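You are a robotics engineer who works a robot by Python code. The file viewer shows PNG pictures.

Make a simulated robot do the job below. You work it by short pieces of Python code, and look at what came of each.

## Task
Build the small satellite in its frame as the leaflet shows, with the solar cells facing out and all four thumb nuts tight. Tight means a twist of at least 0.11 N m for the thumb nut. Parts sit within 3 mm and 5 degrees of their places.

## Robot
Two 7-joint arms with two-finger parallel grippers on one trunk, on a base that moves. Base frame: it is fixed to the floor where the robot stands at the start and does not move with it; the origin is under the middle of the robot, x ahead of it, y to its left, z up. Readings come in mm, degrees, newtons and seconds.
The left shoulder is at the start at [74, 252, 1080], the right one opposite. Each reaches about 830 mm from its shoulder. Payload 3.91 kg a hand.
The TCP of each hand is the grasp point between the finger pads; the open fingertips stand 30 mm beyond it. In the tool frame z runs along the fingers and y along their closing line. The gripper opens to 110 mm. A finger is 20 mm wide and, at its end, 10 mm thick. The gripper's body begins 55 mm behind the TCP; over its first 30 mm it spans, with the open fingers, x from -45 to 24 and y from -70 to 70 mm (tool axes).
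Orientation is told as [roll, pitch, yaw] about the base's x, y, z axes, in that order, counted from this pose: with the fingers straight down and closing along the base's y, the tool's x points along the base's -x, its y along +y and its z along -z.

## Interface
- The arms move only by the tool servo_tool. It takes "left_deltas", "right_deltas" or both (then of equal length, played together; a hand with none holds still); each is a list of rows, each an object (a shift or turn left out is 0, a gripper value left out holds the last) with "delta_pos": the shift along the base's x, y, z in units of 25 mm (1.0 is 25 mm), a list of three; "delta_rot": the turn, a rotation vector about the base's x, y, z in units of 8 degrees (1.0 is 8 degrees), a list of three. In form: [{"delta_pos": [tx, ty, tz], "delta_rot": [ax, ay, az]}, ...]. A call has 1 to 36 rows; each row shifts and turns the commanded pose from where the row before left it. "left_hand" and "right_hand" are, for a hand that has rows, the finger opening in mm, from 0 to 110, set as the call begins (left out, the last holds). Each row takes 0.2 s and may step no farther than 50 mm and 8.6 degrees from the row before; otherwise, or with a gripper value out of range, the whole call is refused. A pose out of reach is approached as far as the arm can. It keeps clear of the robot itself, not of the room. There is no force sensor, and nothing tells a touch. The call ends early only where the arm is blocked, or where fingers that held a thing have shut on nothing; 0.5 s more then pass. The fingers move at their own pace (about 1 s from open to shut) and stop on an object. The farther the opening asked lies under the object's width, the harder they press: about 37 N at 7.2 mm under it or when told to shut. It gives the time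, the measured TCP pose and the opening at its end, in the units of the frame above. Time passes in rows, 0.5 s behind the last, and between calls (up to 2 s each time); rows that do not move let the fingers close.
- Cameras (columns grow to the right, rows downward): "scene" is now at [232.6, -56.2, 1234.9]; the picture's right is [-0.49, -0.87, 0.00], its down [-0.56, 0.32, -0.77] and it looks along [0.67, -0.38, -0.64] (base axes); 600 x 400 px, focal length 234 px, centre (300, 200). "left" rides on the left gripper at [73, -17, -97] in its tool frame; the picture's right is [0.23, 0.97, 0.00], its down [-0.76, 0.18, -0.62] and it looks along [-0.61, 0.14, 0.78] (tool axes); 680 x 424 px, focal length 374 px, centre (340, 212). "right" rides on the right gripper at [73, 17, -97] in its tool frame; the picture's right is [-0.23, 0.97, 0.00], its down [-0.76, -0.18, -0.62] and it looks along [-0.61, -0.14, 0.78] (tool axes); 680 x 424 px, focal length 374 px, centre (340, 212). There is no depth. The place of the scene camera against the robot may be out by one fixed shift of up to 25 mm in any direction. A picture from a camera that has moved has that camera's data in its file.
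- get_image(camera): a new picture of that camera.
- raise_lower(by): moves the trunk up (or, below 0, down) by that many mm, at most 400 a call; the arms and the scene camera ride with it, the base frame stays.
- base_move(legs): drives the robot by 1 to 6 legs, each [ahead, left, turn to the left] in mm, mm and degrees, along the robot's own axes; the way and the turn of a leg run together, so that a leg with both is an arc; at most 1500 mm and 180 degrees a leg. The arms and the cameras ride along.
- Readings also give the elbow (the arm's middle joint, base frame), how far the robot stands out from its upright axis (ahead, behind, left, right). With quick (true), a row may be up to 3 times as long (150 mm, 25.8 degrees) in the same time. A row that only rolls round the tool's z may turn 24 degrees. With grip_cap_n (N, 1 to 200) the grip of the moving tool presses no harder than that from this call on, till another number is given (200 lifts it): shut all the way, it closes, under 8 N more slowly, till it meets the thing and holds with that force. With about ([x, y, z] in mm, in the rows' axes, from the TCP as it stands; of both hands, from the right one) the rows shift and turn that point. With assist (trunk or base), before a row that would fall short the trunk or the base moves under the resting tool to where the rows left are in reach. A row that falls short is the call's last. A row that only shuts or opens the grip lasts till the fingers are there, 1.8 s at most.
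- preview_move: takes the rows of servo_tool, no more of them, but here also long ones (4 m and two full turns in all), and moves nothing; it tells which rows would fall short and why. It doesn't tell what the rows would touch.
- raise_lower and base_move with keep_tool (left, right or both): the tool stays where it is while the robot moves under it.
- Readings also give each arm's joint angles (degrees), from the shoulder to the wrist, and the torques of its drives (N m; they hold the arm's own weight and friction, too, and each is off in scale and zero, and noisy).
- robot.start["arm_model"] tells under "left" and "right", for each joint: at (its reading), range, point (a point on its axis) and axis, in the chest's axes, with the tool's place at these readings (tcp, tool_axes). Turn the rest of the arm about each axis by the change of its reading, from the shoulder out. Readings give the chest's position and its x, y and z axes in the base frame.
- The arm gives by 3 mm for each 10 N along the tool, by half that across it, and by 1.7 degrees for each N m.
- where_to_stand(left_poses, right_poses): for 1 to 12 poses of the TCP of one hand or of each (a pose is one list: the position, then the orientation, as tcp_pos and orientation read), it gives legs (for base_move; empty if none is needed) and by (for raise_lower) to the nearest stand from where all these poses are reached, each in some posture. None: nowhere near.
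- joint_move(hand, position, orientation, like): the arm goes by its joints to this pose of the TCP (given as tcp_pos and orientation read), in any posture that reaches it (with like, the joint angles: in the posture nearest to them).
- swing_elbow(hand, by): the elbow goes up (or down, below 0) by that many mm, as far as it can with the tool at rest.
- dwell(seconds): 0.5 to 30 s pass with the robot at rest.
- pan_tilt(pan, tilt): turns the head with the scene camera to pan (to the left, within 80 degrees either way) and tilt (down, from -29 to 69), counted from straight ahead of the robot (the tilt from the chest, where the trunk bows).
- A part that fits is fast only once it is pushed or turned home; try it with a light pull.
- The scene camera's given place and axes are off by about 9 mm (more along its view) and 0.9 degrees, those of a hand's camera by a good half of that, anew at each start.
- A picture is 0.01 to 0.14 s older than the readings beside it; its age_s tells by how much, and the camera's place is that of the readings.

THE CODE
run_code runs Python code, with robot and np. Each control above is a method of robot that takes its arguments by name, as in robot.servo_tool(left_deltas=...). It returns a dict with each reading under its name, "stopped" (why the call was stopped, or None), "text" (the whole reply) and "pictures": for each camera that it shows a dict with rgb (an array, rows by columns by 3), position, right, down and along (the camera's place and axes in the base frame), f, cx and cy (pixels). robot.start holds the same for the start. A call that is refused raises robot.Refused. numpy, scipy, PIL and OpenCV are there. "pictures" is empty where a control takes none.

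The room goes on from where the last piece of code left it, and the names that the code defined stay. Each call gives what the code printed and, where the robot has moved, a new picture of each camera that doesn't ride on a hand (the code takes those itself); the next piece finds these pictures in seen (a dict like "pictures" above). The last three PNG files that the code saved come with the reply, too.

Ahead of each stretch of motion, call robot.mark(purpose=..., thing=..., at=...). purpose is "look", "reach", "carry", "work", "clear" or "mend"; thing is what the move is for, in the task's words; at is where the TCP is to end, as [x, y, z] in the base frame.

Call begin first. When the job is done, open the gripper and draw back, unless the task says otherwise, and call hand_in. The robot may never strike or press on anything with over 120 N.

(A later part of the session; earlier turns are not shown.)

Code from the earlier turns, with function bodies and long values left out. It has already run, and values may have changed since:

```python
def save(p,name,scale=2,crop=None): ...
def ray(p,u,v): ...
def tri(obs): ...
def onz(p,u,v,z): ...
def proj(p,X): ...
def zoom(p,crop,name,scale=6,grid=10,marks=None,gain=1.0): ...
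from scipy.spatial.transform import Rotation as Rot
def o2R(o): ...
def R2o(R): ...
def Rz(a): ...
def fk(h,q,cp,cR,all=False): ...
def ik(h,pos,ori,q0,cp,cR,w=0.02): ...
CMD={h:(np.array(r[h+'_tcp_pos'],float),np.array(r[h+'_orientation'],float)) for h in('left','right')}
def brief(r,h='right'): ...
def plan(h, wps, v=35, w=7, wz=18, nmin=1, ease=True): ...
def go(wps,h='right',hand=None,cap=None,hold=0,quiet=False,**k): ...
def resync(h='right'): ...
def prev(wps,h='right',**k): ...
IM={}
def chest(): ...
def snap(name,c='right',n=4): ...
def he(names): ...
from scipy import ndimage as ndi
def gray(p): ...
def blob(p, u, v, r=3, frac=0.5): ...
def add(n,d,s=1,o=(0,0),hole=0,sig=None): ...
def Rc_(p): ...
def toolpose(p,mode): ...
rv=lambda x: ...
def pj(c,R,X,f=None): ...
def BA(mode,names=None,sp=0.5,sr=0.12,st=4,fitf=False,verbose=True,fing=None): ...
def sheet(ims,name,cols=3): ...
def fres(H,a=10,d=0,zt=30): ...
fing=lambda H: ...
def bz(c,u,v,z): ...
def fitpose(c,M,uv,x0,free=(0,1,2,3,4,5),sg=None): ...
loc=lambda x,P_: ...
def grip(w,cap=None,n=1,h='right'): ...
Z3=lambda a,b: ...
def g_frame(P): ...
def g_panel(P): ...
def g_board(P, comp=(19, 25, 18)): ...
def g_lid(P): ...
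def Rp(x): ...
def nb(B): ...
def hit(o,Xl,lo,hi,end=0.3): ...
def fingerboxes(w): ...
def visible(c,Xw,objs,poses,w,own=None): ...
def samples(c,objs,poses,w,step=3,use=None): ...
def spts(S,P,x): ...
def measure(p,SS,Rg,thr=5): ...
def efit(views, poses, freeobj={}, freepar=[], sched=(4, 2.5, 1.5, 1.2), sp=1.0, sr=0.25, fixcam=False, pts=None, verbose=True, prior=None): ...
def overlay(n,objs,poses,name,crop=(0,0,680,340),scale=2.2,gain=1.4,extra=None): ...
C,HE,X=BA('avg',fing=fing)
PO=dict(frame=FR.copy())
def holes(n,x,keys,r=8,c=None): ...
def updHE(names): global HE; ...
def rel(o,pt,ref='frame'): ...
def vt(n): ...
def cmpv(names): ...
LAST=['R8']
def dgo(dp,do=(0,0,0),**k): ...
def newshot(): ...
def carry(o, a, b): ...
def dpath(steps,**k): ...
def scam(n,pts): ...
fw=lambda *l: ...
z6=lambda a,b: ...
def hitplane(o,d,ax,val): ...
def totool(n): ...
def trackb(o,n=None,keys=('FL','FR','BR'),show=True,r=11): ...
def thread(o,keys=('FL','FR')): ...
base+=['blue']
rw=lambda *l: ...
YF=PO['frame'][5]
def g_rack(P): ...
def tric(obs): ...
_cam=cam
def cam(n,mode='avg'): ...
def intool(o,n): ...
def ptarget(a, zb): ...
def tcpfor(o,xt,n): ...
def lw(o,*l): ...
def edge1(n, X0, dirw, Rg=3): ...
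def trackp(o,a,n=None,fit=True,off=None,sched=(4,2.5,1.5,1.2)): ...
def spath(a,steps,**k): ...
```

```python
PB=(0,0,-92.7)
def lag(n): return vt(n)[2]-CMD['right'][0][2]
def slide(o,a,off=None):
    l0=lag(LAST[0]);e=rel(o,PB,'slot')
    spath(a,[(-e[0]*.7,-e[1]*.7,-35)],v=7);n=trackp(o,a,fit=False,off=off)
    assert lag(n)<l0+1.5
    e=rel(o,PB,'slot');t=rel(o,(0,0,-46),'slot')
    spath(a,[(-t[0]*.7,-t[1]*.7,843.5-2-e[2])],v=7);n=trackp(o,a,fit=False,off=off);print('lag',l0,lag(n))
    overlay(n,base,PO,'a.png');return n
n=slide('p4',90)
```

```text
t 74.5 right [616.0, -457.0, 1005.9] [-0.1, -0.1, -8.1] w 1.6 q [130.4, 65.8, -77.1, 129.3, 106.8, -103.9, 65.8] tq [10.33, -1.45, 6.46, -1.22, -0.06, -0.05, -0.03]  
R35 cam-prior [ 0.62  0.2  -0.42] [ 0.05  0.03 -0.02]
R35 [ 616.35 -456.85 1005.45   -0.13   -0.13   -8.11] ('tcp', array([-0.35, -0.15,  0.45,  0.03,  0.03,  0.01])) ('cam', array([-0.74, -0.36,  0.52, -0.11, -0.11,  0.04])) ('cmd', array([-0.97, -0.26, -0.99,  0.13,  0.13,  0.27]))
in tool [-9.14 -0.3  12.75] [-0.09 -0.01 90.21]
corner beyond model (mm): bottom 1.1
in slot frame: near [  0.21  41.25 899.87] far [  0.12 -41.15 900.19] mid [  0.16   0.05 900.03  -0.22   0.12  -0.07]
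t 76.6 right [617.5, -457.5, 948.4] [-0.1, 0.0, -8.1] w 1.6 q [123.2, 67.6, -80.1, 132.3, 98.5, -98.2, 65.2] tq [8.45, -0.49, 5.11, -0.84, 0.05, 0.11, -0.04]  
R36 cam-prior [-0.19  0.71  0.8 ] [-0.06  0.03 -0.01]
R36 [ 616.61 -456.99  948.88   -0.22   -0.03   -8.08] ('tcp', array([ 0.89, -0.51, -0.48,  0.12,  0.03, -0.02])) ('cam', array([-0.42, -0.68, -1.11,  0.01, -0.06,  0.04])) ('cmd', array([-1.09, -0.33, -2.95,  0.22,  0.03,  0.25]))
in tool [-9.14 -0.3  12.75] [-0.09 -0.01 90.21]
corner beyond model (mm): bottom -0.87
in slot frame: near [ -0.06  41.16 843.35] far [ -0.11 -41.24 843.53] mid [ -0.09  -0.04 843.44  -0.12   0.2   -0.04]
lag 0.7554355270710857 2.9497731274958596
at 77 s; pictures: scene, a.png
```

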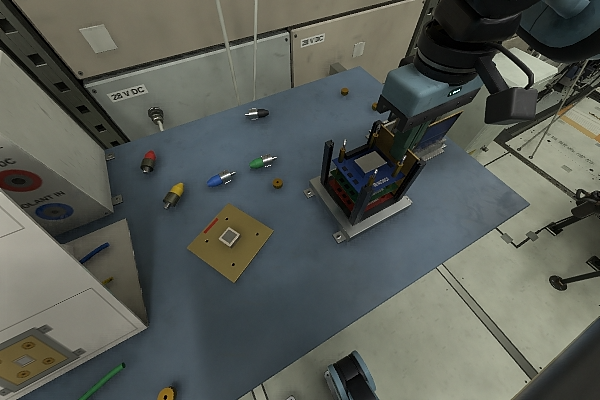

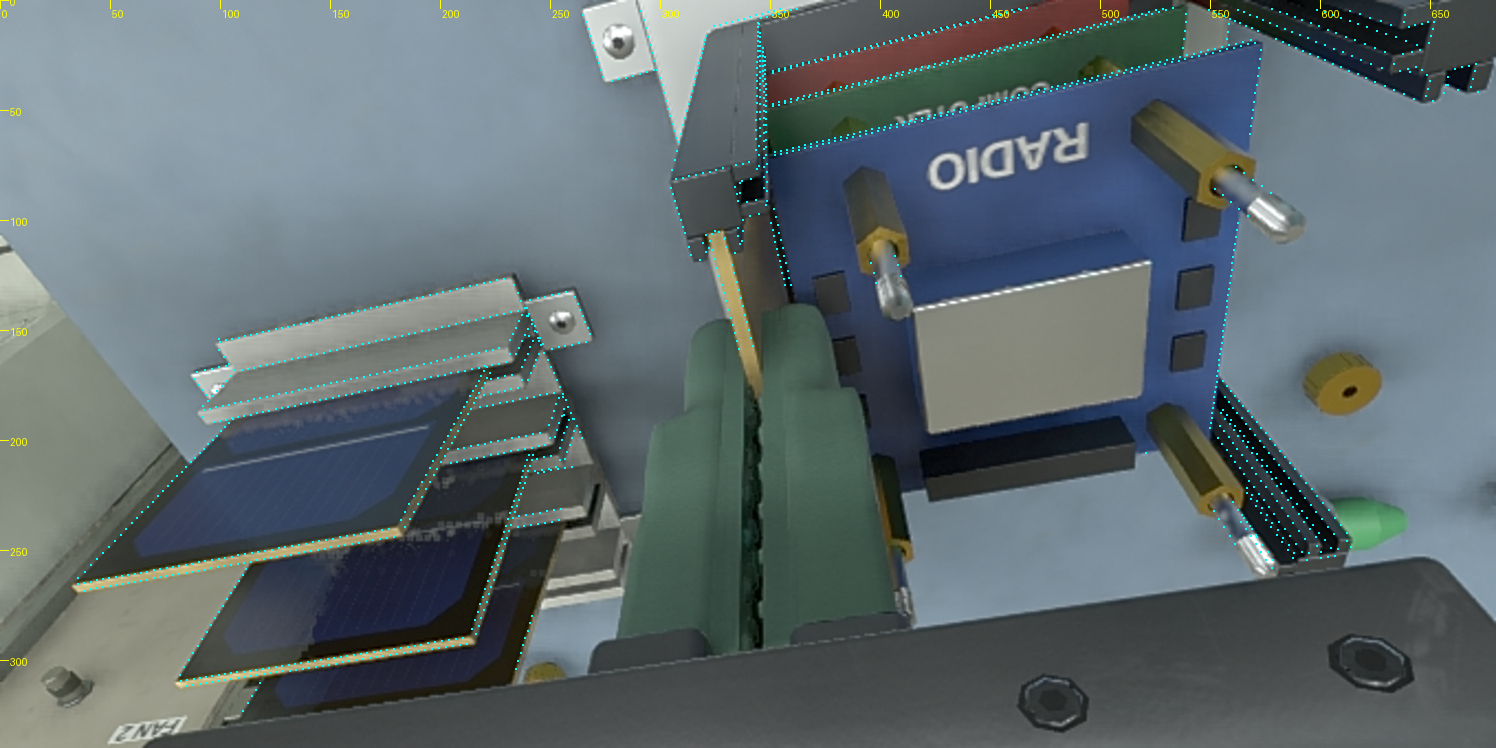

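```python
p,o=CMD['right']
g3=np.array([716.99,-592.04,927.5])+Rz(YF)@np.array([-30.3,0,0]);og=[0,0,YF-90]
robot.mark(purpose='clear',thing='solar panel',at=(p+[0,0,45]).tolist())
go([(p+[0,0,2],o)],hand=16,nmin=2)
robot.mark(purpose='reach',thing='solar panel',at=g3.tolist())
go([(p+[0,0,28],o),(p+[0,-6,48],o),((p+g3)/2*[1,1,0]+[0,0,995],[0,0,YF-45]),(g3+[0,0,42],og),(g3+[0,0,26],og)],v=16)
go([(g3,og)],v=9)
def pick(o,xs,off,sched=(4,2.5,1.5,1.2)):
    n=newshot();IM[n]['off']=np.array(off,float);C[n]=cam(n)
    efit({n:base},PO,sp=1,sr=.06,sched=sched);cmpv([n]);e=loc(PO['rack'],vt(n)[:3]);print(e);LAST[0]=n
    assert abs(e[0]-xs)<1.4
    r=grip(0,n=2);assert 0.8<r['right_width']<3
    n=newshot();IM[n]['off']=np.array(off,float);C[n]=C[LAST[0]];v=vt(n);xx=loc(PO['rack'],v[:3]+o2R(v[3:])@[0,-.35,0])[0]
    PO[o]=np.r_[rw(xx,-.05,915.6),0,0,-7.82];x0=PO[o].copy()
    efit({n:base},PO,{o:(0,1,4,5)},sp=1,sr=.06,sched=(2.5,1.5,1.2),prior=lambda cs,ps,P:np.r_[((ps[o]-x0)[:3]@Rp(x0))[1]/.01]);overlay(n,base,PO,'b.png');LAST[0]=n;print(intool(o,n));return n
n=pick('p3',15.2,[2.5,1,1.2])
```

```text
t 77.3 right [615.8, -456.4, 947.7] [-0.1, 0.0, -7.6] w 16.0 q [123.1, 67.6, -80.1, 132.4, 98.5, -98.2, 64.8] tq [11.02, 0.21, 6.43, -1.02, 0.04, -0.12, -0.02]  
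t 81.9 right [687.2, -587.1, 954.1] [0.2, 0.1, -97.8] w 16.0 q [127.8, 71.7, -86.2, 107.3, 94.9, -98.7, 125.5] tq [11.61, -1.4, 7.83, -0.85, 0.05, -0.11, -0.14]  
t 82.9 right [688.0, -587.8, 927.7] [0.0, 0.0, -97.8] w 16.0 q [124.5, 72.2, -87.1, 107.8, 92.9, -95.4, 125.4] tq [12.0, 0.22, 7.76, -0.38, -0.03, 0.03, 0.0]  
R37 cam-prior [-0.75 -0.34 -0.43] [ 0.05 -0.03  0.03] {'rack': (732, 0.21), 'p1': (152, 0.08), 'p2': (71, 0.07), 'p3': (177, 0.19)}
R37 [ 689.68 -587.69  928.28   -0.      0.07  -97.74] ('tcp', array([-1.68, -0.11, -0.58,  0.  , -0.07, -0.06])) ('cam', array([-1.98, -1.37, -0.8 , -0.04, -0.04,  0.01])) ('cmd', array([-2.71, -0.22, -0.78,  0.  , -0.07, -0.1 ]))
[ 15.6   9.5 928.3]
t 83.9 right [687.9, -587.8, 927.8] [0.0, 0.0, -97.8] w 1.2 q [124.5, 72.2, -87.1, 107.8, 92.9, -95.3, 125.4] tq [11.93, -0.68, 7.62, -0.33, 0.0, -0.01, -0.07]  
R38 cam-prior [-0.75 -0.3  -0.4 ] [ 0.04 -0.03  0.  ] {'rack': (815, 0.2), 'p1': (180, 0.08), 'p2': (78, 0.07), 'p3': (66, 0.2)}
p3 [ 687.78 -597.05  915.6     0.     -0.07   -7.85]
(array([-9.56, -0.56, 12.77]), array([-0.06, -0.06, 89.92]))
at 84 s; pictures: scene, b.png
```

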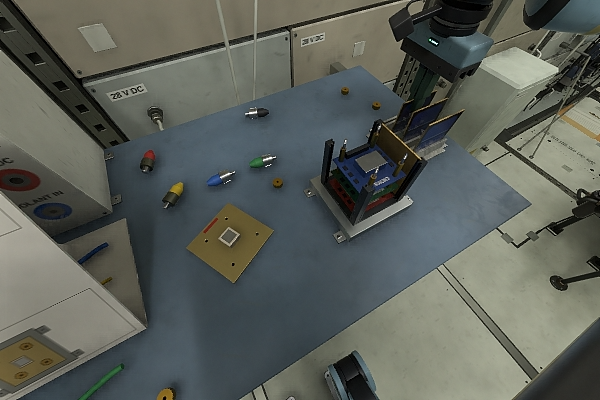

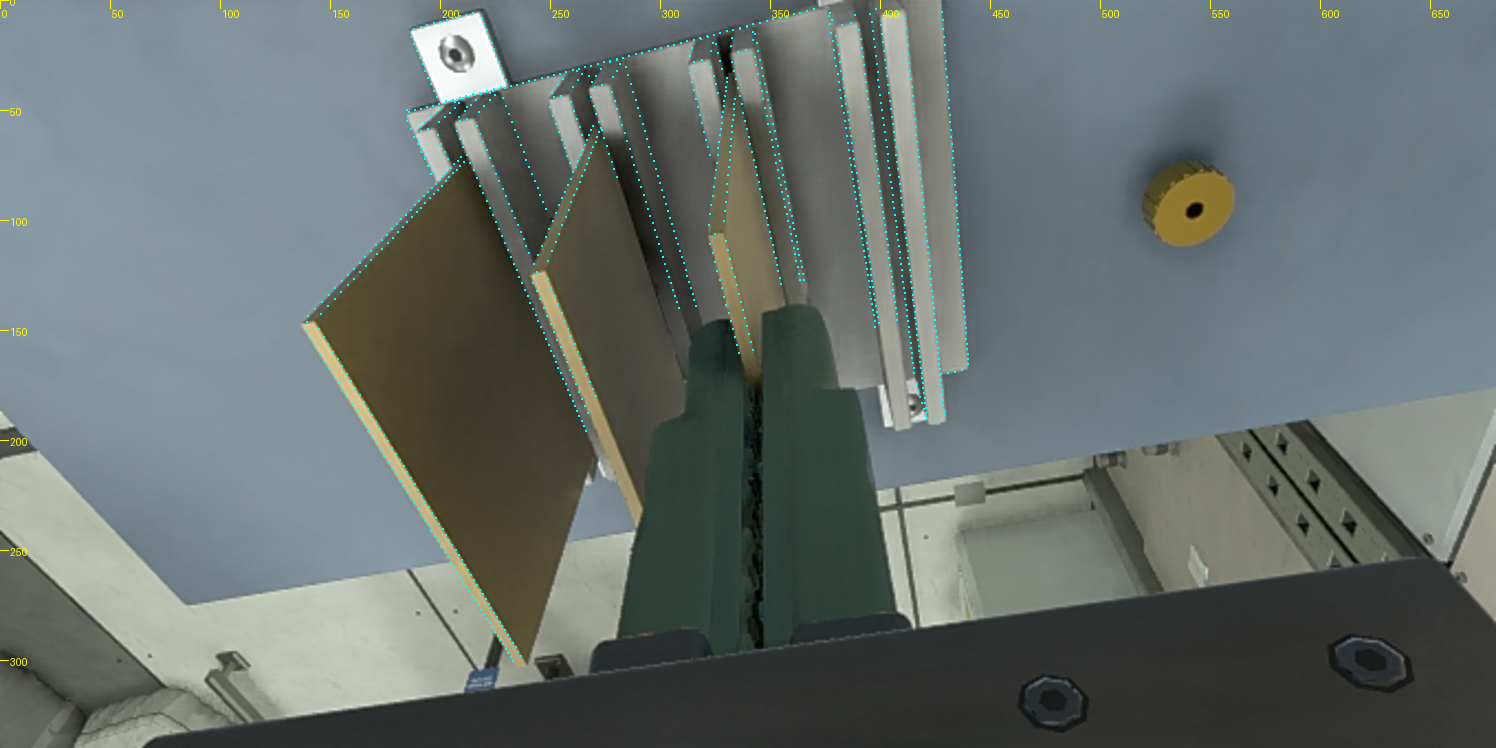

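```python
tp,to=tcpfor('p3',ptarget(180,945),n);print(tp,to);tp-=[1.0,-2.0,1]
p,o=CMD['right']
W=[(p+[0,0,45],o),(p+[0,0,104],o),([705,-520,1066],[0,0,YF]),(tp+[7,-12,14],[0,0,YF+82]),(tp,[0,0,YF+90])]
assert 'every row' in prev(W,v=25)['text']
robot.mark(purpose='carry',thing='solar panel',at=(tp-[0,0,101]).tolist())
go(W,v=25)
n=trackp('p3',180,off=[.6,-2.2,.5],sched=(6,4,2.5,1.5,1.2));overlay(n,base,PO,'b.png');
```

```text
[ 676.44078479 -428.4222169  1050.47541748] [-0.06186441  0.05852489 82.24921159]
35 rows: every row is in reach
t 91.4 right [675.5, -427.1, 1050.2] [-0.4, 0.0, 82.2] w 1.2 q [140.5, 53.4, -84.3, 115.1, 109.7, -103.8, -25.8] tq [13.26, -2.14, 7.08, -2.29, 0.06, -0.16, -0.01]  
R39 cam-prior [ 0.59 -0.82  0.23] [ 0.04 -0.03 -0.01]
R39 [ 676.13 -427.5  1050.37   -0.38   -0.08   82.19] ('tcp', array([-0.63,  0.4 , -0.17, -0.02,  0.08,  0.01])) ('cam', array([-0.7 ,  1.14, -0.4 ,  0.08,  0.  ,  0.01])) ('cmd', array([-0.69,  1.08, -0.9 ,  0.38,  0.08, -0.02]))
in tool [-9.55 -0.27 12.76] [-0.06 -0.04 90.25]
corner beyond model (mm): bottom 0.41
in slot frame: near [ -0.09  40.08 944.83] far [  0.3  -42.32 945.02] mid [  0.11  -1.12 944.93  -0.13   0.33   0.27]
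at 91 s; pictures: scene, a.png, b.png
```

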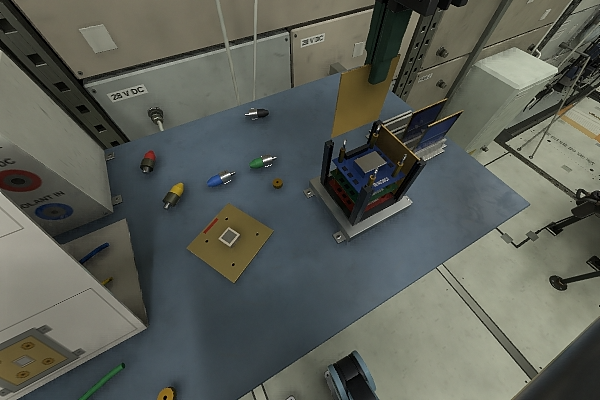

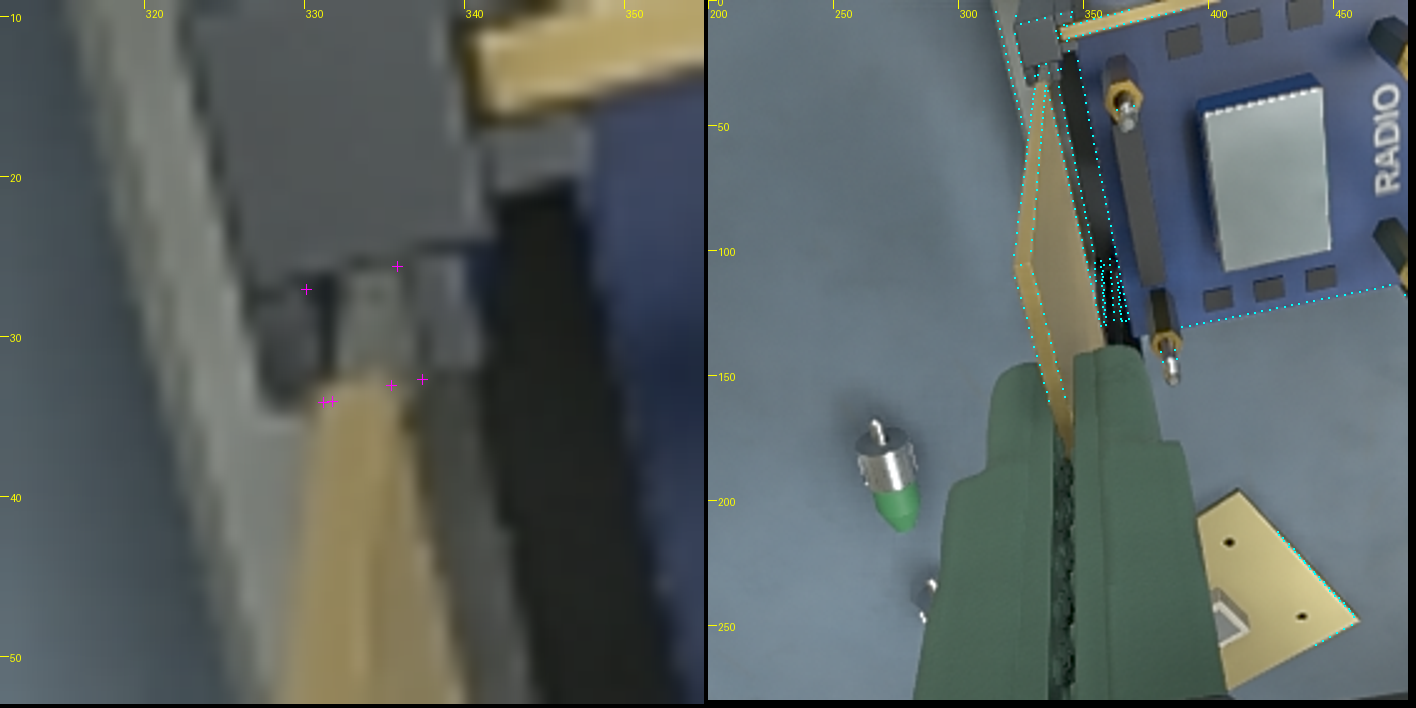

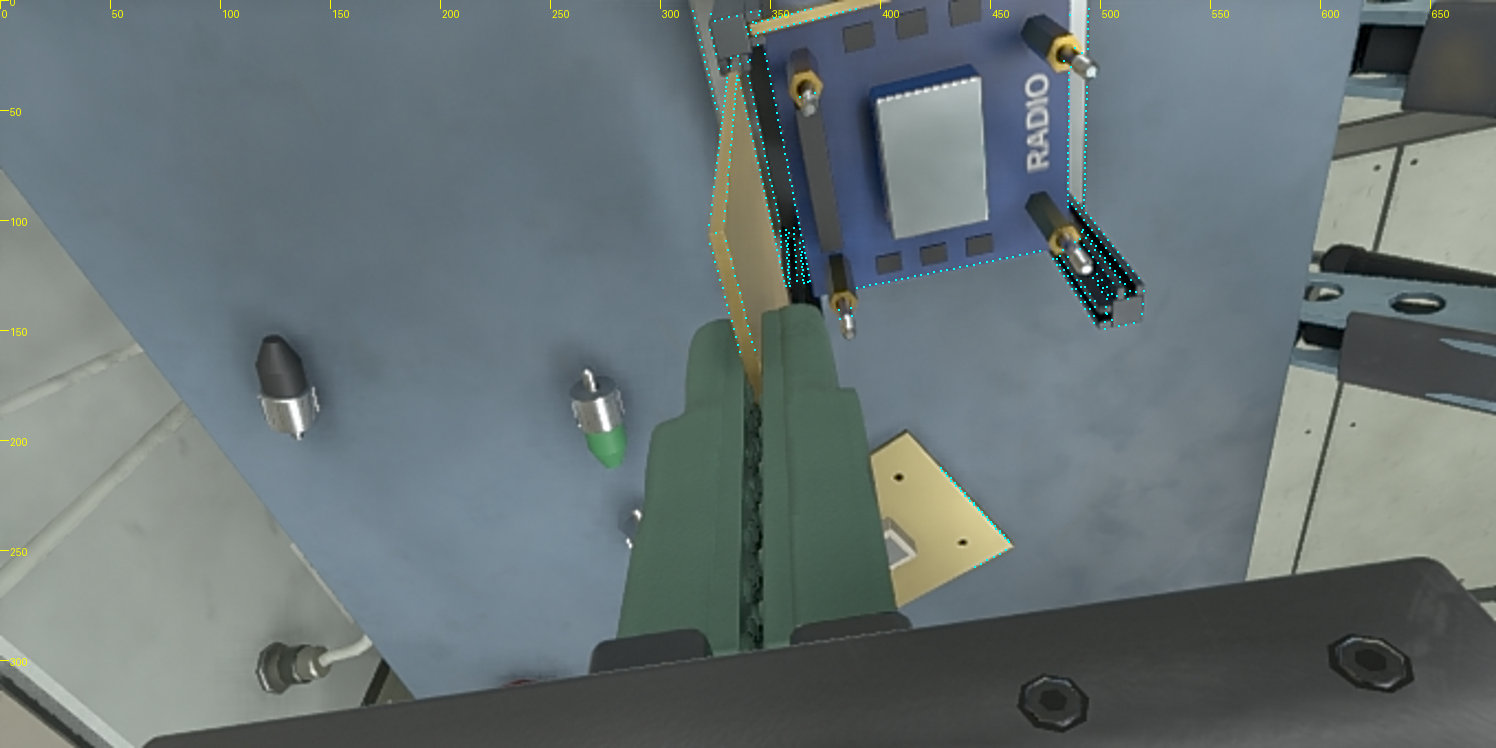

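```python
base.remove('lid');n='R39';c0=C[n];x0=PO['p3'].copy()
efit({n:base},PO,dict(p3=range(6),p4=(1,4)),sp=.9,sr=.08);PO['p3']=x0;carry('p3',c0,C[n]);trackp('p3',180,n)
e=rel('p3',PB,'slot')
spath(180,[(-e[0],-e[1],939.2-e[2],0,0,-e[5]*.6)],v=2.5);OF=[.6,-1,.4];n=trackp('p3',180,off=OF)
```

```text
R39 cam-prior [-0.15  1.68 -0.13] [-0.05 -0.05 -0.05] {'frame': (261, 0.27), 'p3': (107, 0.18), 'p4': (28, 0.07), 'blue': (87, 0.14)}
p3 [ 677.37 -418.87 1039.84   -0.06    0.42  172.17]
p4 [ 625.62 -458.65  936.14   -0.12  -10.21   82.13]
R39 [ 676.06 -427.35 1050.42   -0.41    0.01   82.15] ('tcp', array([-0.56,  0.25, -0.22,  0.01, -0.01,  0.05])) ('cam', array([-0.63,  0.99, -0.44,  0.11, -0.08,  0.05])) ('cmd', array([-0.62,  0.93, -0.94,  0.41, -0.01,  0.01]))
in tool [-9.55 -0.28 12.76] [-0.06 -0.04 90.22]
corner beyond model (mm): bottom 0.41
in slot frame: near [ -0.04  40.1  944.92] far [  0.26 -42.3  944.99] mid [  0.11  -1.1  944.95  -0.05   0.37   0.21]
t 92.4 right [674.4, -429.4, 1043.6] [-0.2, -0.2, 82.1] w 1.2 q [139.8, 53.9, -84.4, 115.6, 109.1, -103.4, -25.9] tq [13.7, -2.06, 7.04, -2.66, -0.02, -0.08, -0.07]  
R40 cam-prior [ 2.16 -1.12 -0.26] [-0.    0.25  0.01]
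R40 [ 676.31 -429.59 1043.47    0.06   -0.12   82.1 ] ('tcp', array([-1.91,  0.19,  0.13, -0.26, -0.08, -0.  ])) ('cam', array([-1.51,  2.05,  0.62, -0.25,  0.01, -0.02])) ('cmd', array([-0.91,  2.06,  0.26, -0.06,  0.12, -0.06]))
in tool [-9.55 -0.2  12.76] [-0.06 -0.01 90.33]
corner beyond model (mm): bottom 0.35
in slot frame: near [  0.24  42.05 937.89] far [  0.62 -40.35 938.15] mid [  0.43   0.85 938.02  -0.18  -0.06   0.27]
at 92 s; pictures: scene, a.png
```

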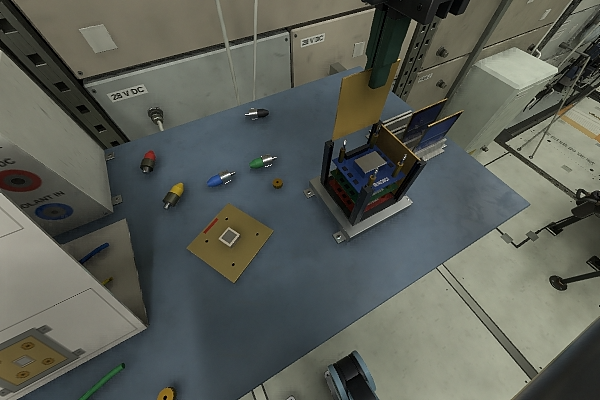

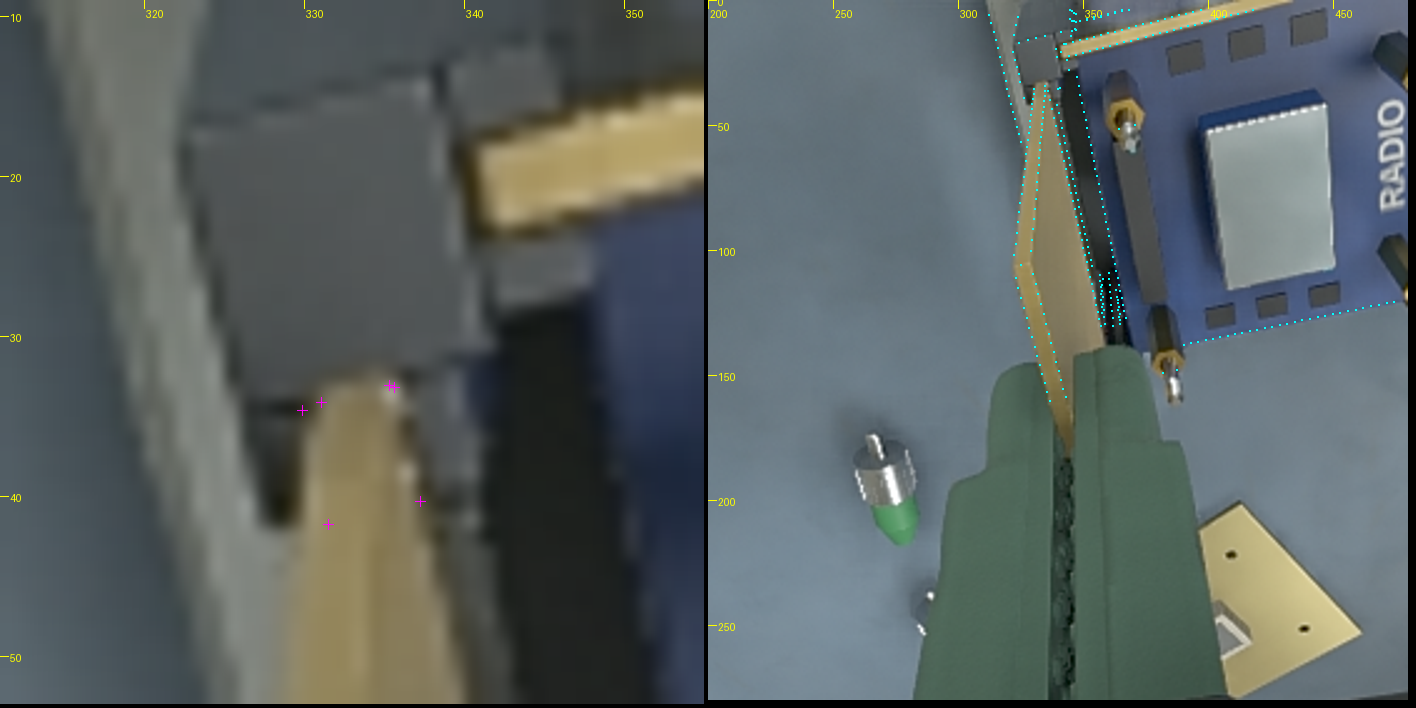

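```python
PO['p4']=ptarget(90,843.45)
spath(180,[(0,-.6,0),(0,0,-3.5)],v=.8,ease=False);n=trackp('p3',180,off=OF)
```

```text
t 94.1 right [676.9, -428.2, 1040.6] [-0.2, -0.2, 82.1] w 1.2 q [139.4, 53.8, -84.5, 115.8, 108.7, -103.0, -25.7] tq [13.08, -1.58, 6.86, -1.77, -0.07, 0.03, -0.08]  
R41 cam-prior [ 0.81 -1.33 -0.  ] [ 0.02  0.14 -0.07]
R41 [ 676.87 -428.66 1040.4    -0.1    -0.13   82.07] ('tcp', array([ 0.03,  0.46,  0.2 , -0.1 , -0.07,  0.03])) ('cam', array([-1.34,  2.19, -0.12, -0.19,  0.06,  0.11])) ('cmd', array([-1.39,  1.73, -0.17,  0.1 ,  0.13, -0.03]))
in tool [-9.55 -0.21 12.76] [-0.06 -0.01 90.3 ]
corner beyond model (mm): bottom 0.46
in slot frame: near [ -0.45  41.03 934.81] far [ -0.15 -41.37 935.09] mid [ -0.3   -0.17 934.95  -0.19   0.09   0.2 ]
at 94 s; pictures: scene, a.png
```

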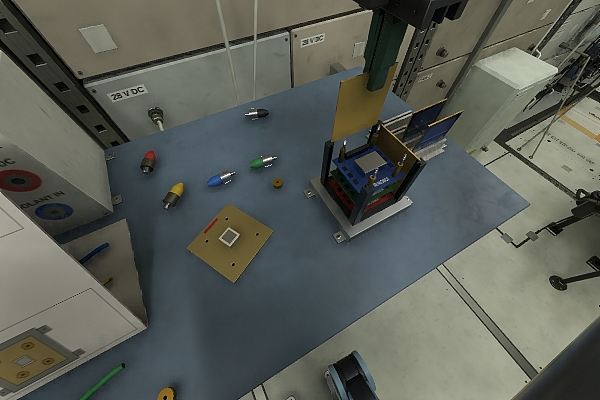

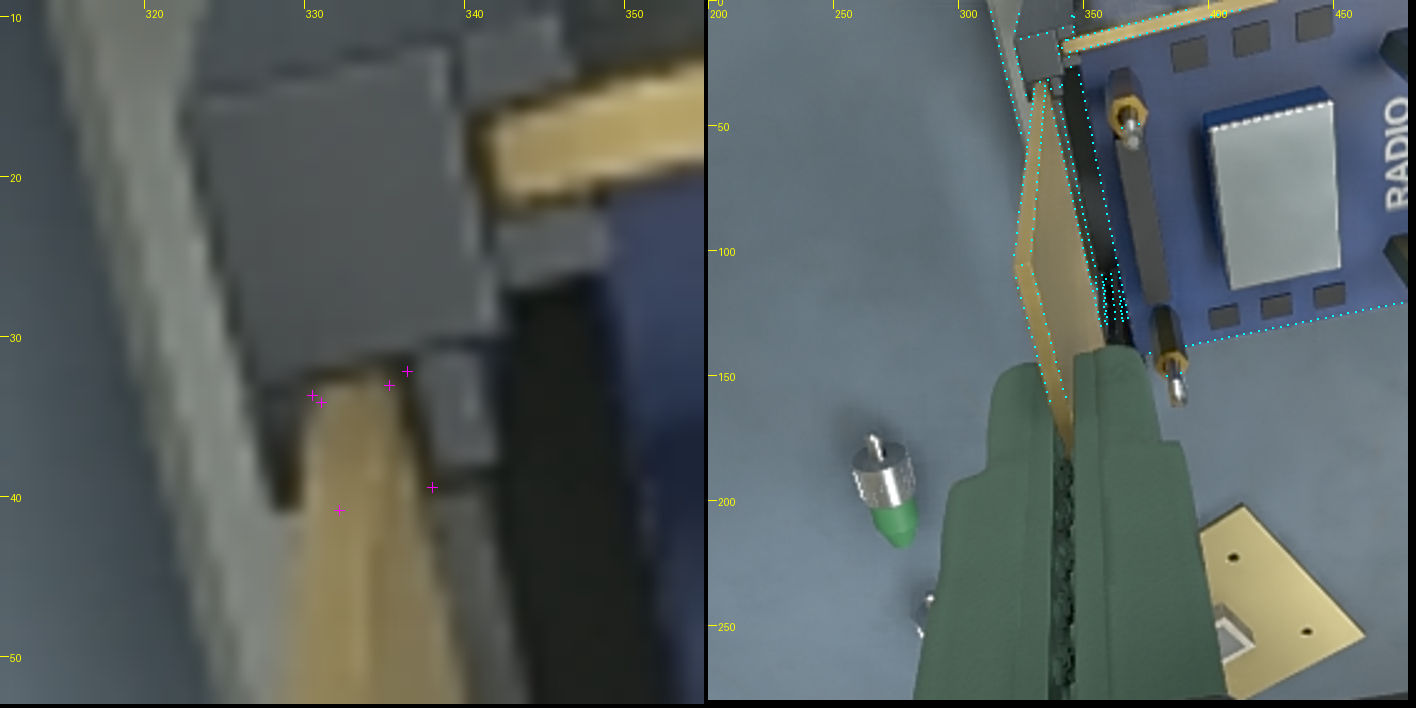

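```python
def slide(o,a,off=None):
    e=rel(o,PB,'slot')
    spath(a,[(-e[0]*.5,-e[1]*.5,-30)],v=6);n=trackp(o,a,fit=False,off=off);l0=lag(n)
    assert l0<2.3
    e=rel(o,PB,'slot');t=rel(o,(0,0,-46),'slot')
    spath(a,[(-t[0]*.5,-t[1]*.5,843.5-2-e[2])],v=7);n=trackp(o,a,fit=False,off=off);print('lag',l0,lag(n))
    overlay(n,base,PO,'a.png');return n
n=slide('p3',180,OF)
```

```text
t 95.6 right [676.1, -428.1, 1009.9] [-0.2, -0.2, 82.1] w 1.2 q [136.0, 55.1, -85.6, 118.4, 105.4, -100.3, -25.4] tq [13.42, -0.71, 6.95, -1.72, -0.06, -0.08, -0.09]  
R42 cam-prior [ 1.24 -1.31 -0.76] [ 0.14  0.33 -0.05]
R42 [ 676.44 -429.12 1009.63    0.08   -0.24   82.1 ] ('tcp', array([-0.34,  1.02,  0.27, -0.28,  0.04,  0.  ])) ('cam', array([-1.15,  1.18,  1.19, -0.41,  0.15,  0.1 ])) ('cmd', array([-1.12,  2.12,  0.6 , -0.08,  0.24, -0.06]))
in tool [-9.55 -0.21 12.76] [-0.06 -0.01 90.3 ]
corner beyond model (mm): bottom 1.39
in slot frame: near [  0.23  41.35 903.99] far [  0.56 -41.05 904.41] mid [  0.39   0.15 904.2   -0.3   -0.08   0.23]
t 97.7 right [676.3, -428.3, 949.1] [-0.2, -0.2, 82.1] w 1.2 q [131.4, 56.4, -90.6, 121.5, 98.6, -93.7, -25.1] tq [13.71, -1.01, 7.09, -1.22, -0.04, -0.08, -0.12]  
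R43 cam-prior [ 0.52 -0.93  0.21] [-0.1   0.06 -0.08]
R43 [ 676.55 -428.67  948.54   -0.17   -0.03   82.05] ('tcp', array([-0.25,  0.37,  0.56, -0.03, -0.17,  0.05])) ('cam', array([-0.77,  1.91, -0.67, -0.07, -0.05,  0.12])) ('cmd', array([-1.04,  1.84, -1.01,  0.17,  0.03, -0.01]))
in tool [-9.55 -0.21 12.76] [-0.06 -0.01 90.3 ]
corner beyond model (mm): bottom -0.12
in slot frame: near [ -0.25  41.27 843.02] far [  0.02 -41.13 843.14] mid [ -0.12   0.07 843.08  -0.09   0.16   0.18]
lag -0.6000034808851069 1.0121285197975567
at 98 s; pictures: scene, a.png
```

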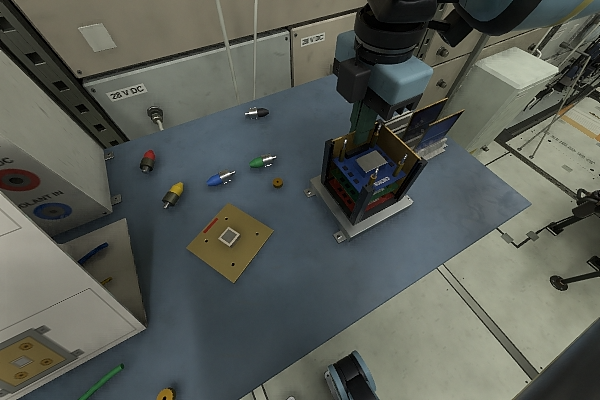

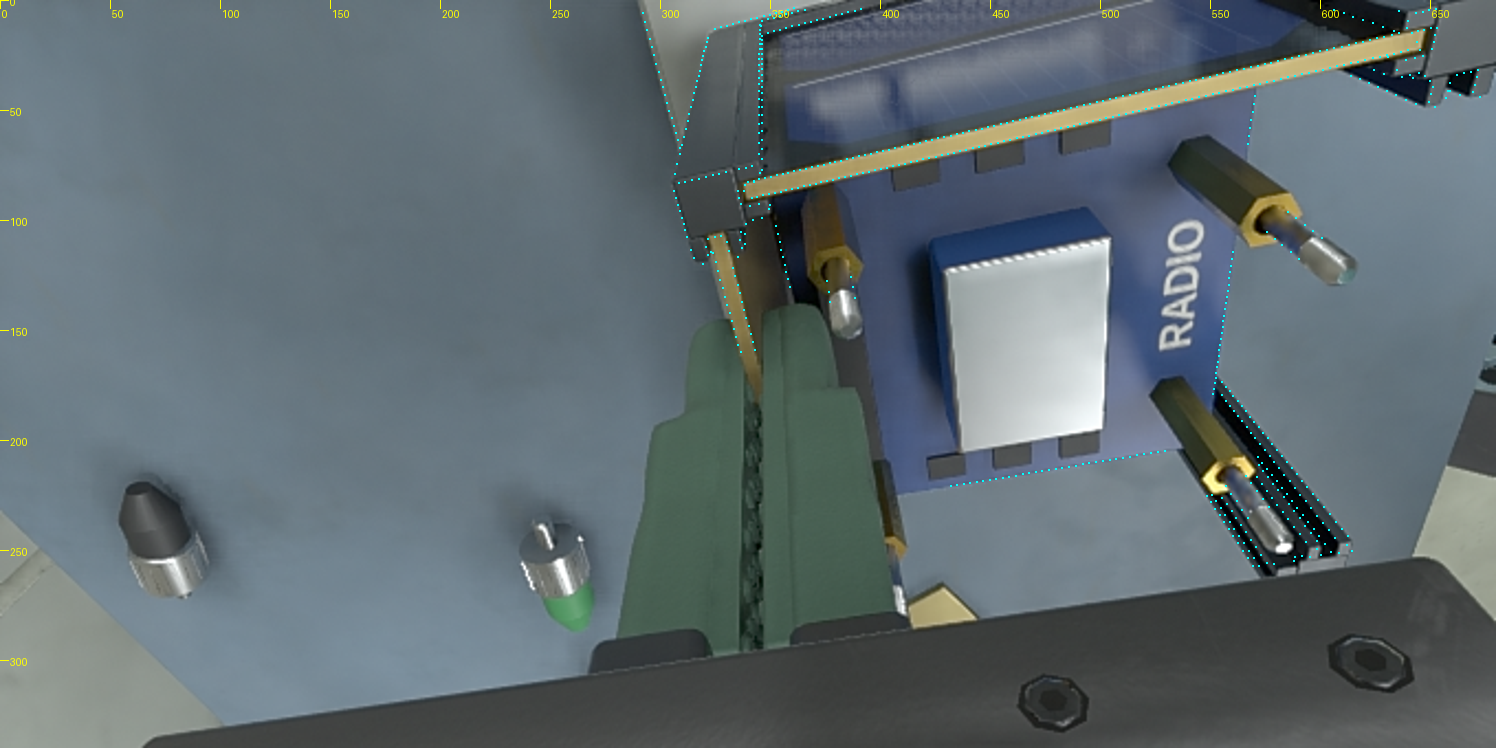

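```python
PO['p3']=ptarget(180,843.3)
p,o=CMD['right'];og=[0,0,YF+90]
g2=rw(-15.06-.3,-6,928.3)-[1.1,-1.9,.5]
W=[(p+[0,0,28],o),(p+[0,-8,48],o),((p+g2)/2*[1,1,0]+[0,0,995],og),(g2+[1,6,46],og),(g2+[0,0,28],og)]
assert 'every row' in prev(W+[(g2,og),(g2+[0,0,110],og),(fw(-50,-30,1062),og),(fw(-46.6,-6,1049),og),(fw(-46.6,-6,945),og)],v=25)['text']
robot.mark(purpose='clear',thing='solar panel',at=(p+[0,0,45]).tolist())
go([(p+[0,0,1.5],o)],hand=16,nmin=2)
robot.mark(purpose='reach',thing='solar panel',at=g2.tolist())
go(W,v=20)
n=newshot();IM[n]['off']=np.array([1,-1.2,.3]);C[n]=cam(n)
efit({n:base},PO,sp=1,sr=.06,sched=(6,4,2.5,1.5,1.2));cmpv([n]);e=loc(PO['rack'],vt(n)[:3]);print(e);LAST[0]=n;overlay(n,base,PO,'a.png');
```

```text
30 rows: every row is in reach
t 98.6 right [675.3, -428.0, 949.4] [-0.2, -0.2, 82.1] w 16.4 q [131.5, 56.4, -90.6, 121.5, 98.7, -93.8, -25.1] tq [13.4, -1.23, 7.08, -1.06, 0.01, -0.09, -0.14]  
t 101.4 right [656.3, -597.0, 954.9] [-0.2, -0.2, 82.1] w 16.4 q [129.0, 77.2, -87.2, 112.3, 95.5, -98.9, -54.9] tq [10.53, -1.82, 7.16, -0.63, -0.05, -0.08, -0.04]  
R44 cam-prior [ 0.07 -0.78  1.48] [0.23 0.09 0.09] {'frame': (133, 0.42), 'rack': (836, 0.2), 'p1': (85, 0.27), 'p2': (157, 0.17), 'p4': (9, 0.69)}
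R44 [ 656.76 -599.14  957.43   -0.1    -0.33   82.2 ] ('tcp', array([-0.46,  2.14, -2.53, -0.1 ,  0.13, -0.1 ])) ('cam', array([-1.13,  0.98, -1.52, -0.15,  0.3 , -0.08])) ('cmd', array([-0.94,  2.23, -1.63,  0.1 ,  0.33, -0.04]))
[-15.5  -6.3 957.4]
at 101 s; pictures: scene, a.png
```

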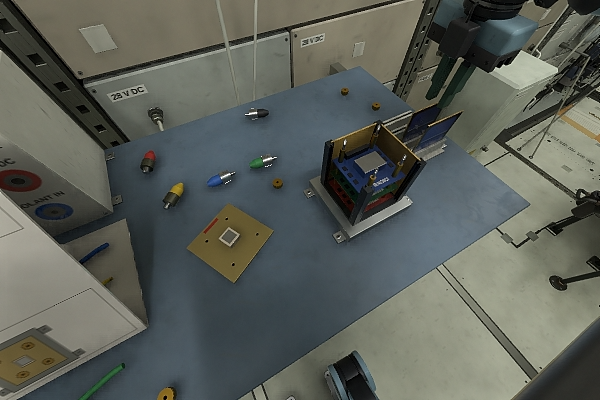

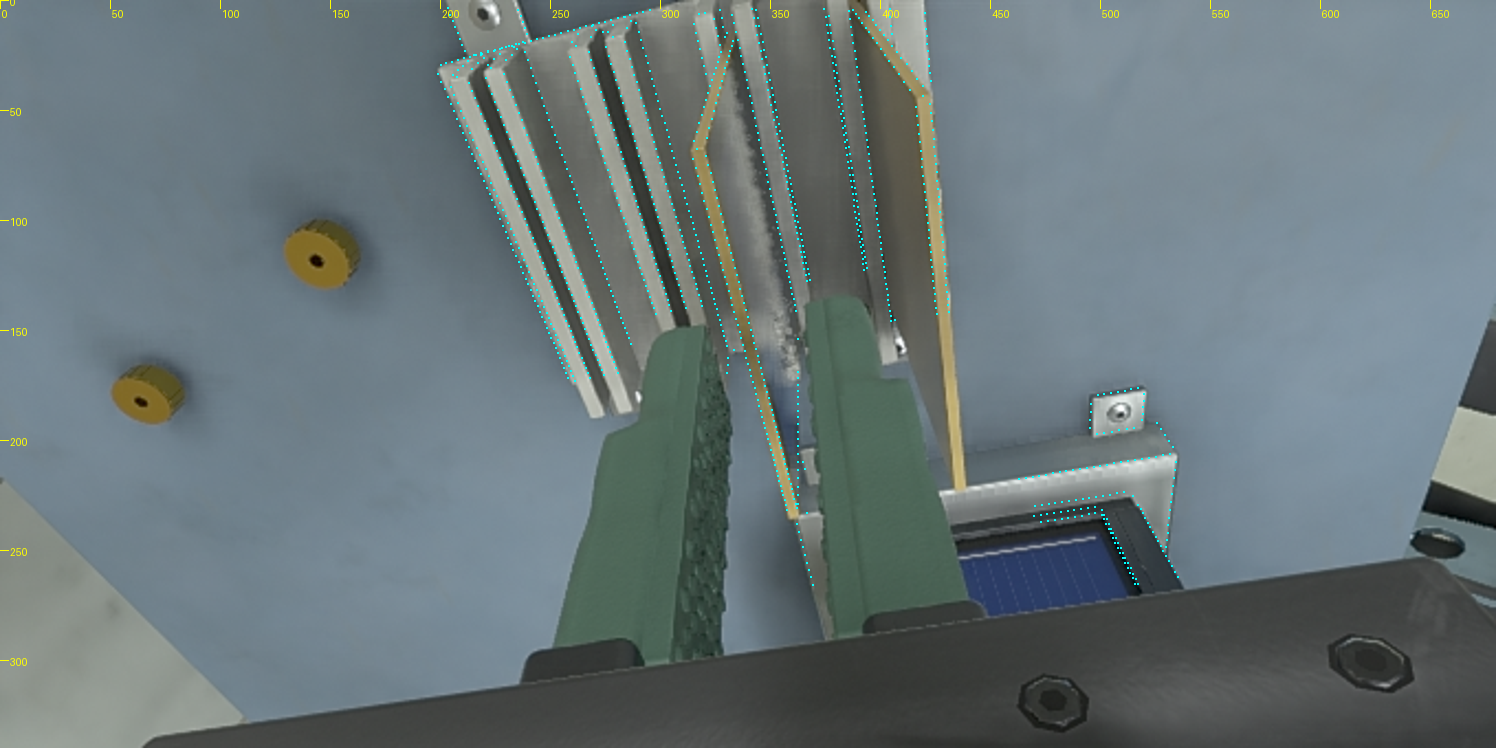

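```python
OF=[1,-1.8,1]
go([(g2-[0,0,.7],og)],v=9)
n=pick('p2',-15.3,OF)
tp,to=tcpfor('p2',ptarget(0,944),n);print(tp,to);tp-=[1.0,-1.6,.5]
p,o=CMD['right']
W=[(p+[0,0,45],o),(p+[0,0,104],o),([615,-520,1062],o),(tp+[-3,-12,13],o),(tp,o)]
assert 'every row' in prev(W,v=25)['text']
robot.mark(purpose='carry',thing='solar panel',at=(tp-[0,0,101]).tolist())
go(W,v=25)
n=trackp('p2',0,off=[.8,-1.1,.3],sched=(6,4,2.5,1.5,1.2));overlay(n,base,PO,'c.png');
```

```text
t 102.5 right [656.5, -597.3, 926.5] [-0.2, -0.2, 82.1] w 16.4 q [125.6, 77.8, -88.4, 113.1, 93.1, -95.0, -54.9] tq [10.82, 0.27, 7.34, -0.32, -0.09, 0.06, -0.09]  
R45 cam-prior [0.28 1.08 0.6 ] [-0.03  0.03  0.05] {'frame': (78, 0.32), 'rack': (851, 0.19), 'p1': (94, 0.21), 'p2': (183, 0.15), 'p4': (8, 0.79)}
R45 [ 657.18 -598.4   928.17   -0.17   -0.09   82.16] ('tcp', array([-0.68,  1.1 , -1.67, -0.03, -0.11, -0.06])) ('cam', array([-1.64,  0.4 , -1.44, -0.02,  0.04, -0.05])) ('cmd', array([-1.36,  1.49, -1.07,  0.17,  0.09,  0.  ]))
[-15.2  -5.6 928.2]
t 103.3 right [656.3, -597.3, 926.6] [-0.1, -0.2, 82.1] w 1.1 q [125.6, 77.8, -88.4, 113.1, 93.1, -95.0, -54.9] tq [10.8, -0.86, 7.78, -0.53, -0.1, -0.02, -0.11]  
R46 cam-prior [0.3  1.5  0.69] [-0.26 -0.01  0.05] {'frame': (128, 0.21), 'rack': (930, 0.2), 'p1': (193, 0.13), 'p2': (75, 0.14), 'p4': (23, 0.22)}
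p2 [ 658.12 -592.97  915.6     0.     -0.19   -7.62]
(array([-5.52, -0.28, 12.47]), array([  0.12,  -0.02, -89.77]))
[ 584.8631782  -411.7317034  1049.18579764] [ 0.01639427  0.12478184 81.94001632]
14 rows: every row is in reach
t 106.6 right [584.9, -409.8, 1048.9] [-0.2, -0.1, 82.1] w 1.1 q [144.4, 60.1, -81.4, 132.8, 118.3, -102.5, -13.7] tq [10.42, -2.15, 5.56, -2.73, 0.1, 0.04, -0.11]  
R47 cam-prior [ 1.3  -1.13 -0.78] [-0.02  0.04  0.06]
R47 [ 585.27 -412.   1048.62   -0.15   -0.04   82.16] ('tcp', array([-0.37,  2.2 ,  0.28, -0.05, -0.06, -0.06])) ('cam', array([-1.94,  0.05,  1.36, -0.02,  0.01, -0.07])) ('cmd', array([-1.41,  1.87,  0.06,  0.15,  0.04,  0.01]))
in tool [-5.52 -0.21 12.47] [  0.12  -0.01 -89.69]
corner beyond model (mm): bottom 0.56
in slot frame: near [  0.85 -41.1  943.33] far [  0.43  41.29 943.57] mid [  0.64   0.09 943.45   0.17  -0.16   0.3 ]
at 107 s; pictures: scene, b.png, a.png, c.png
```

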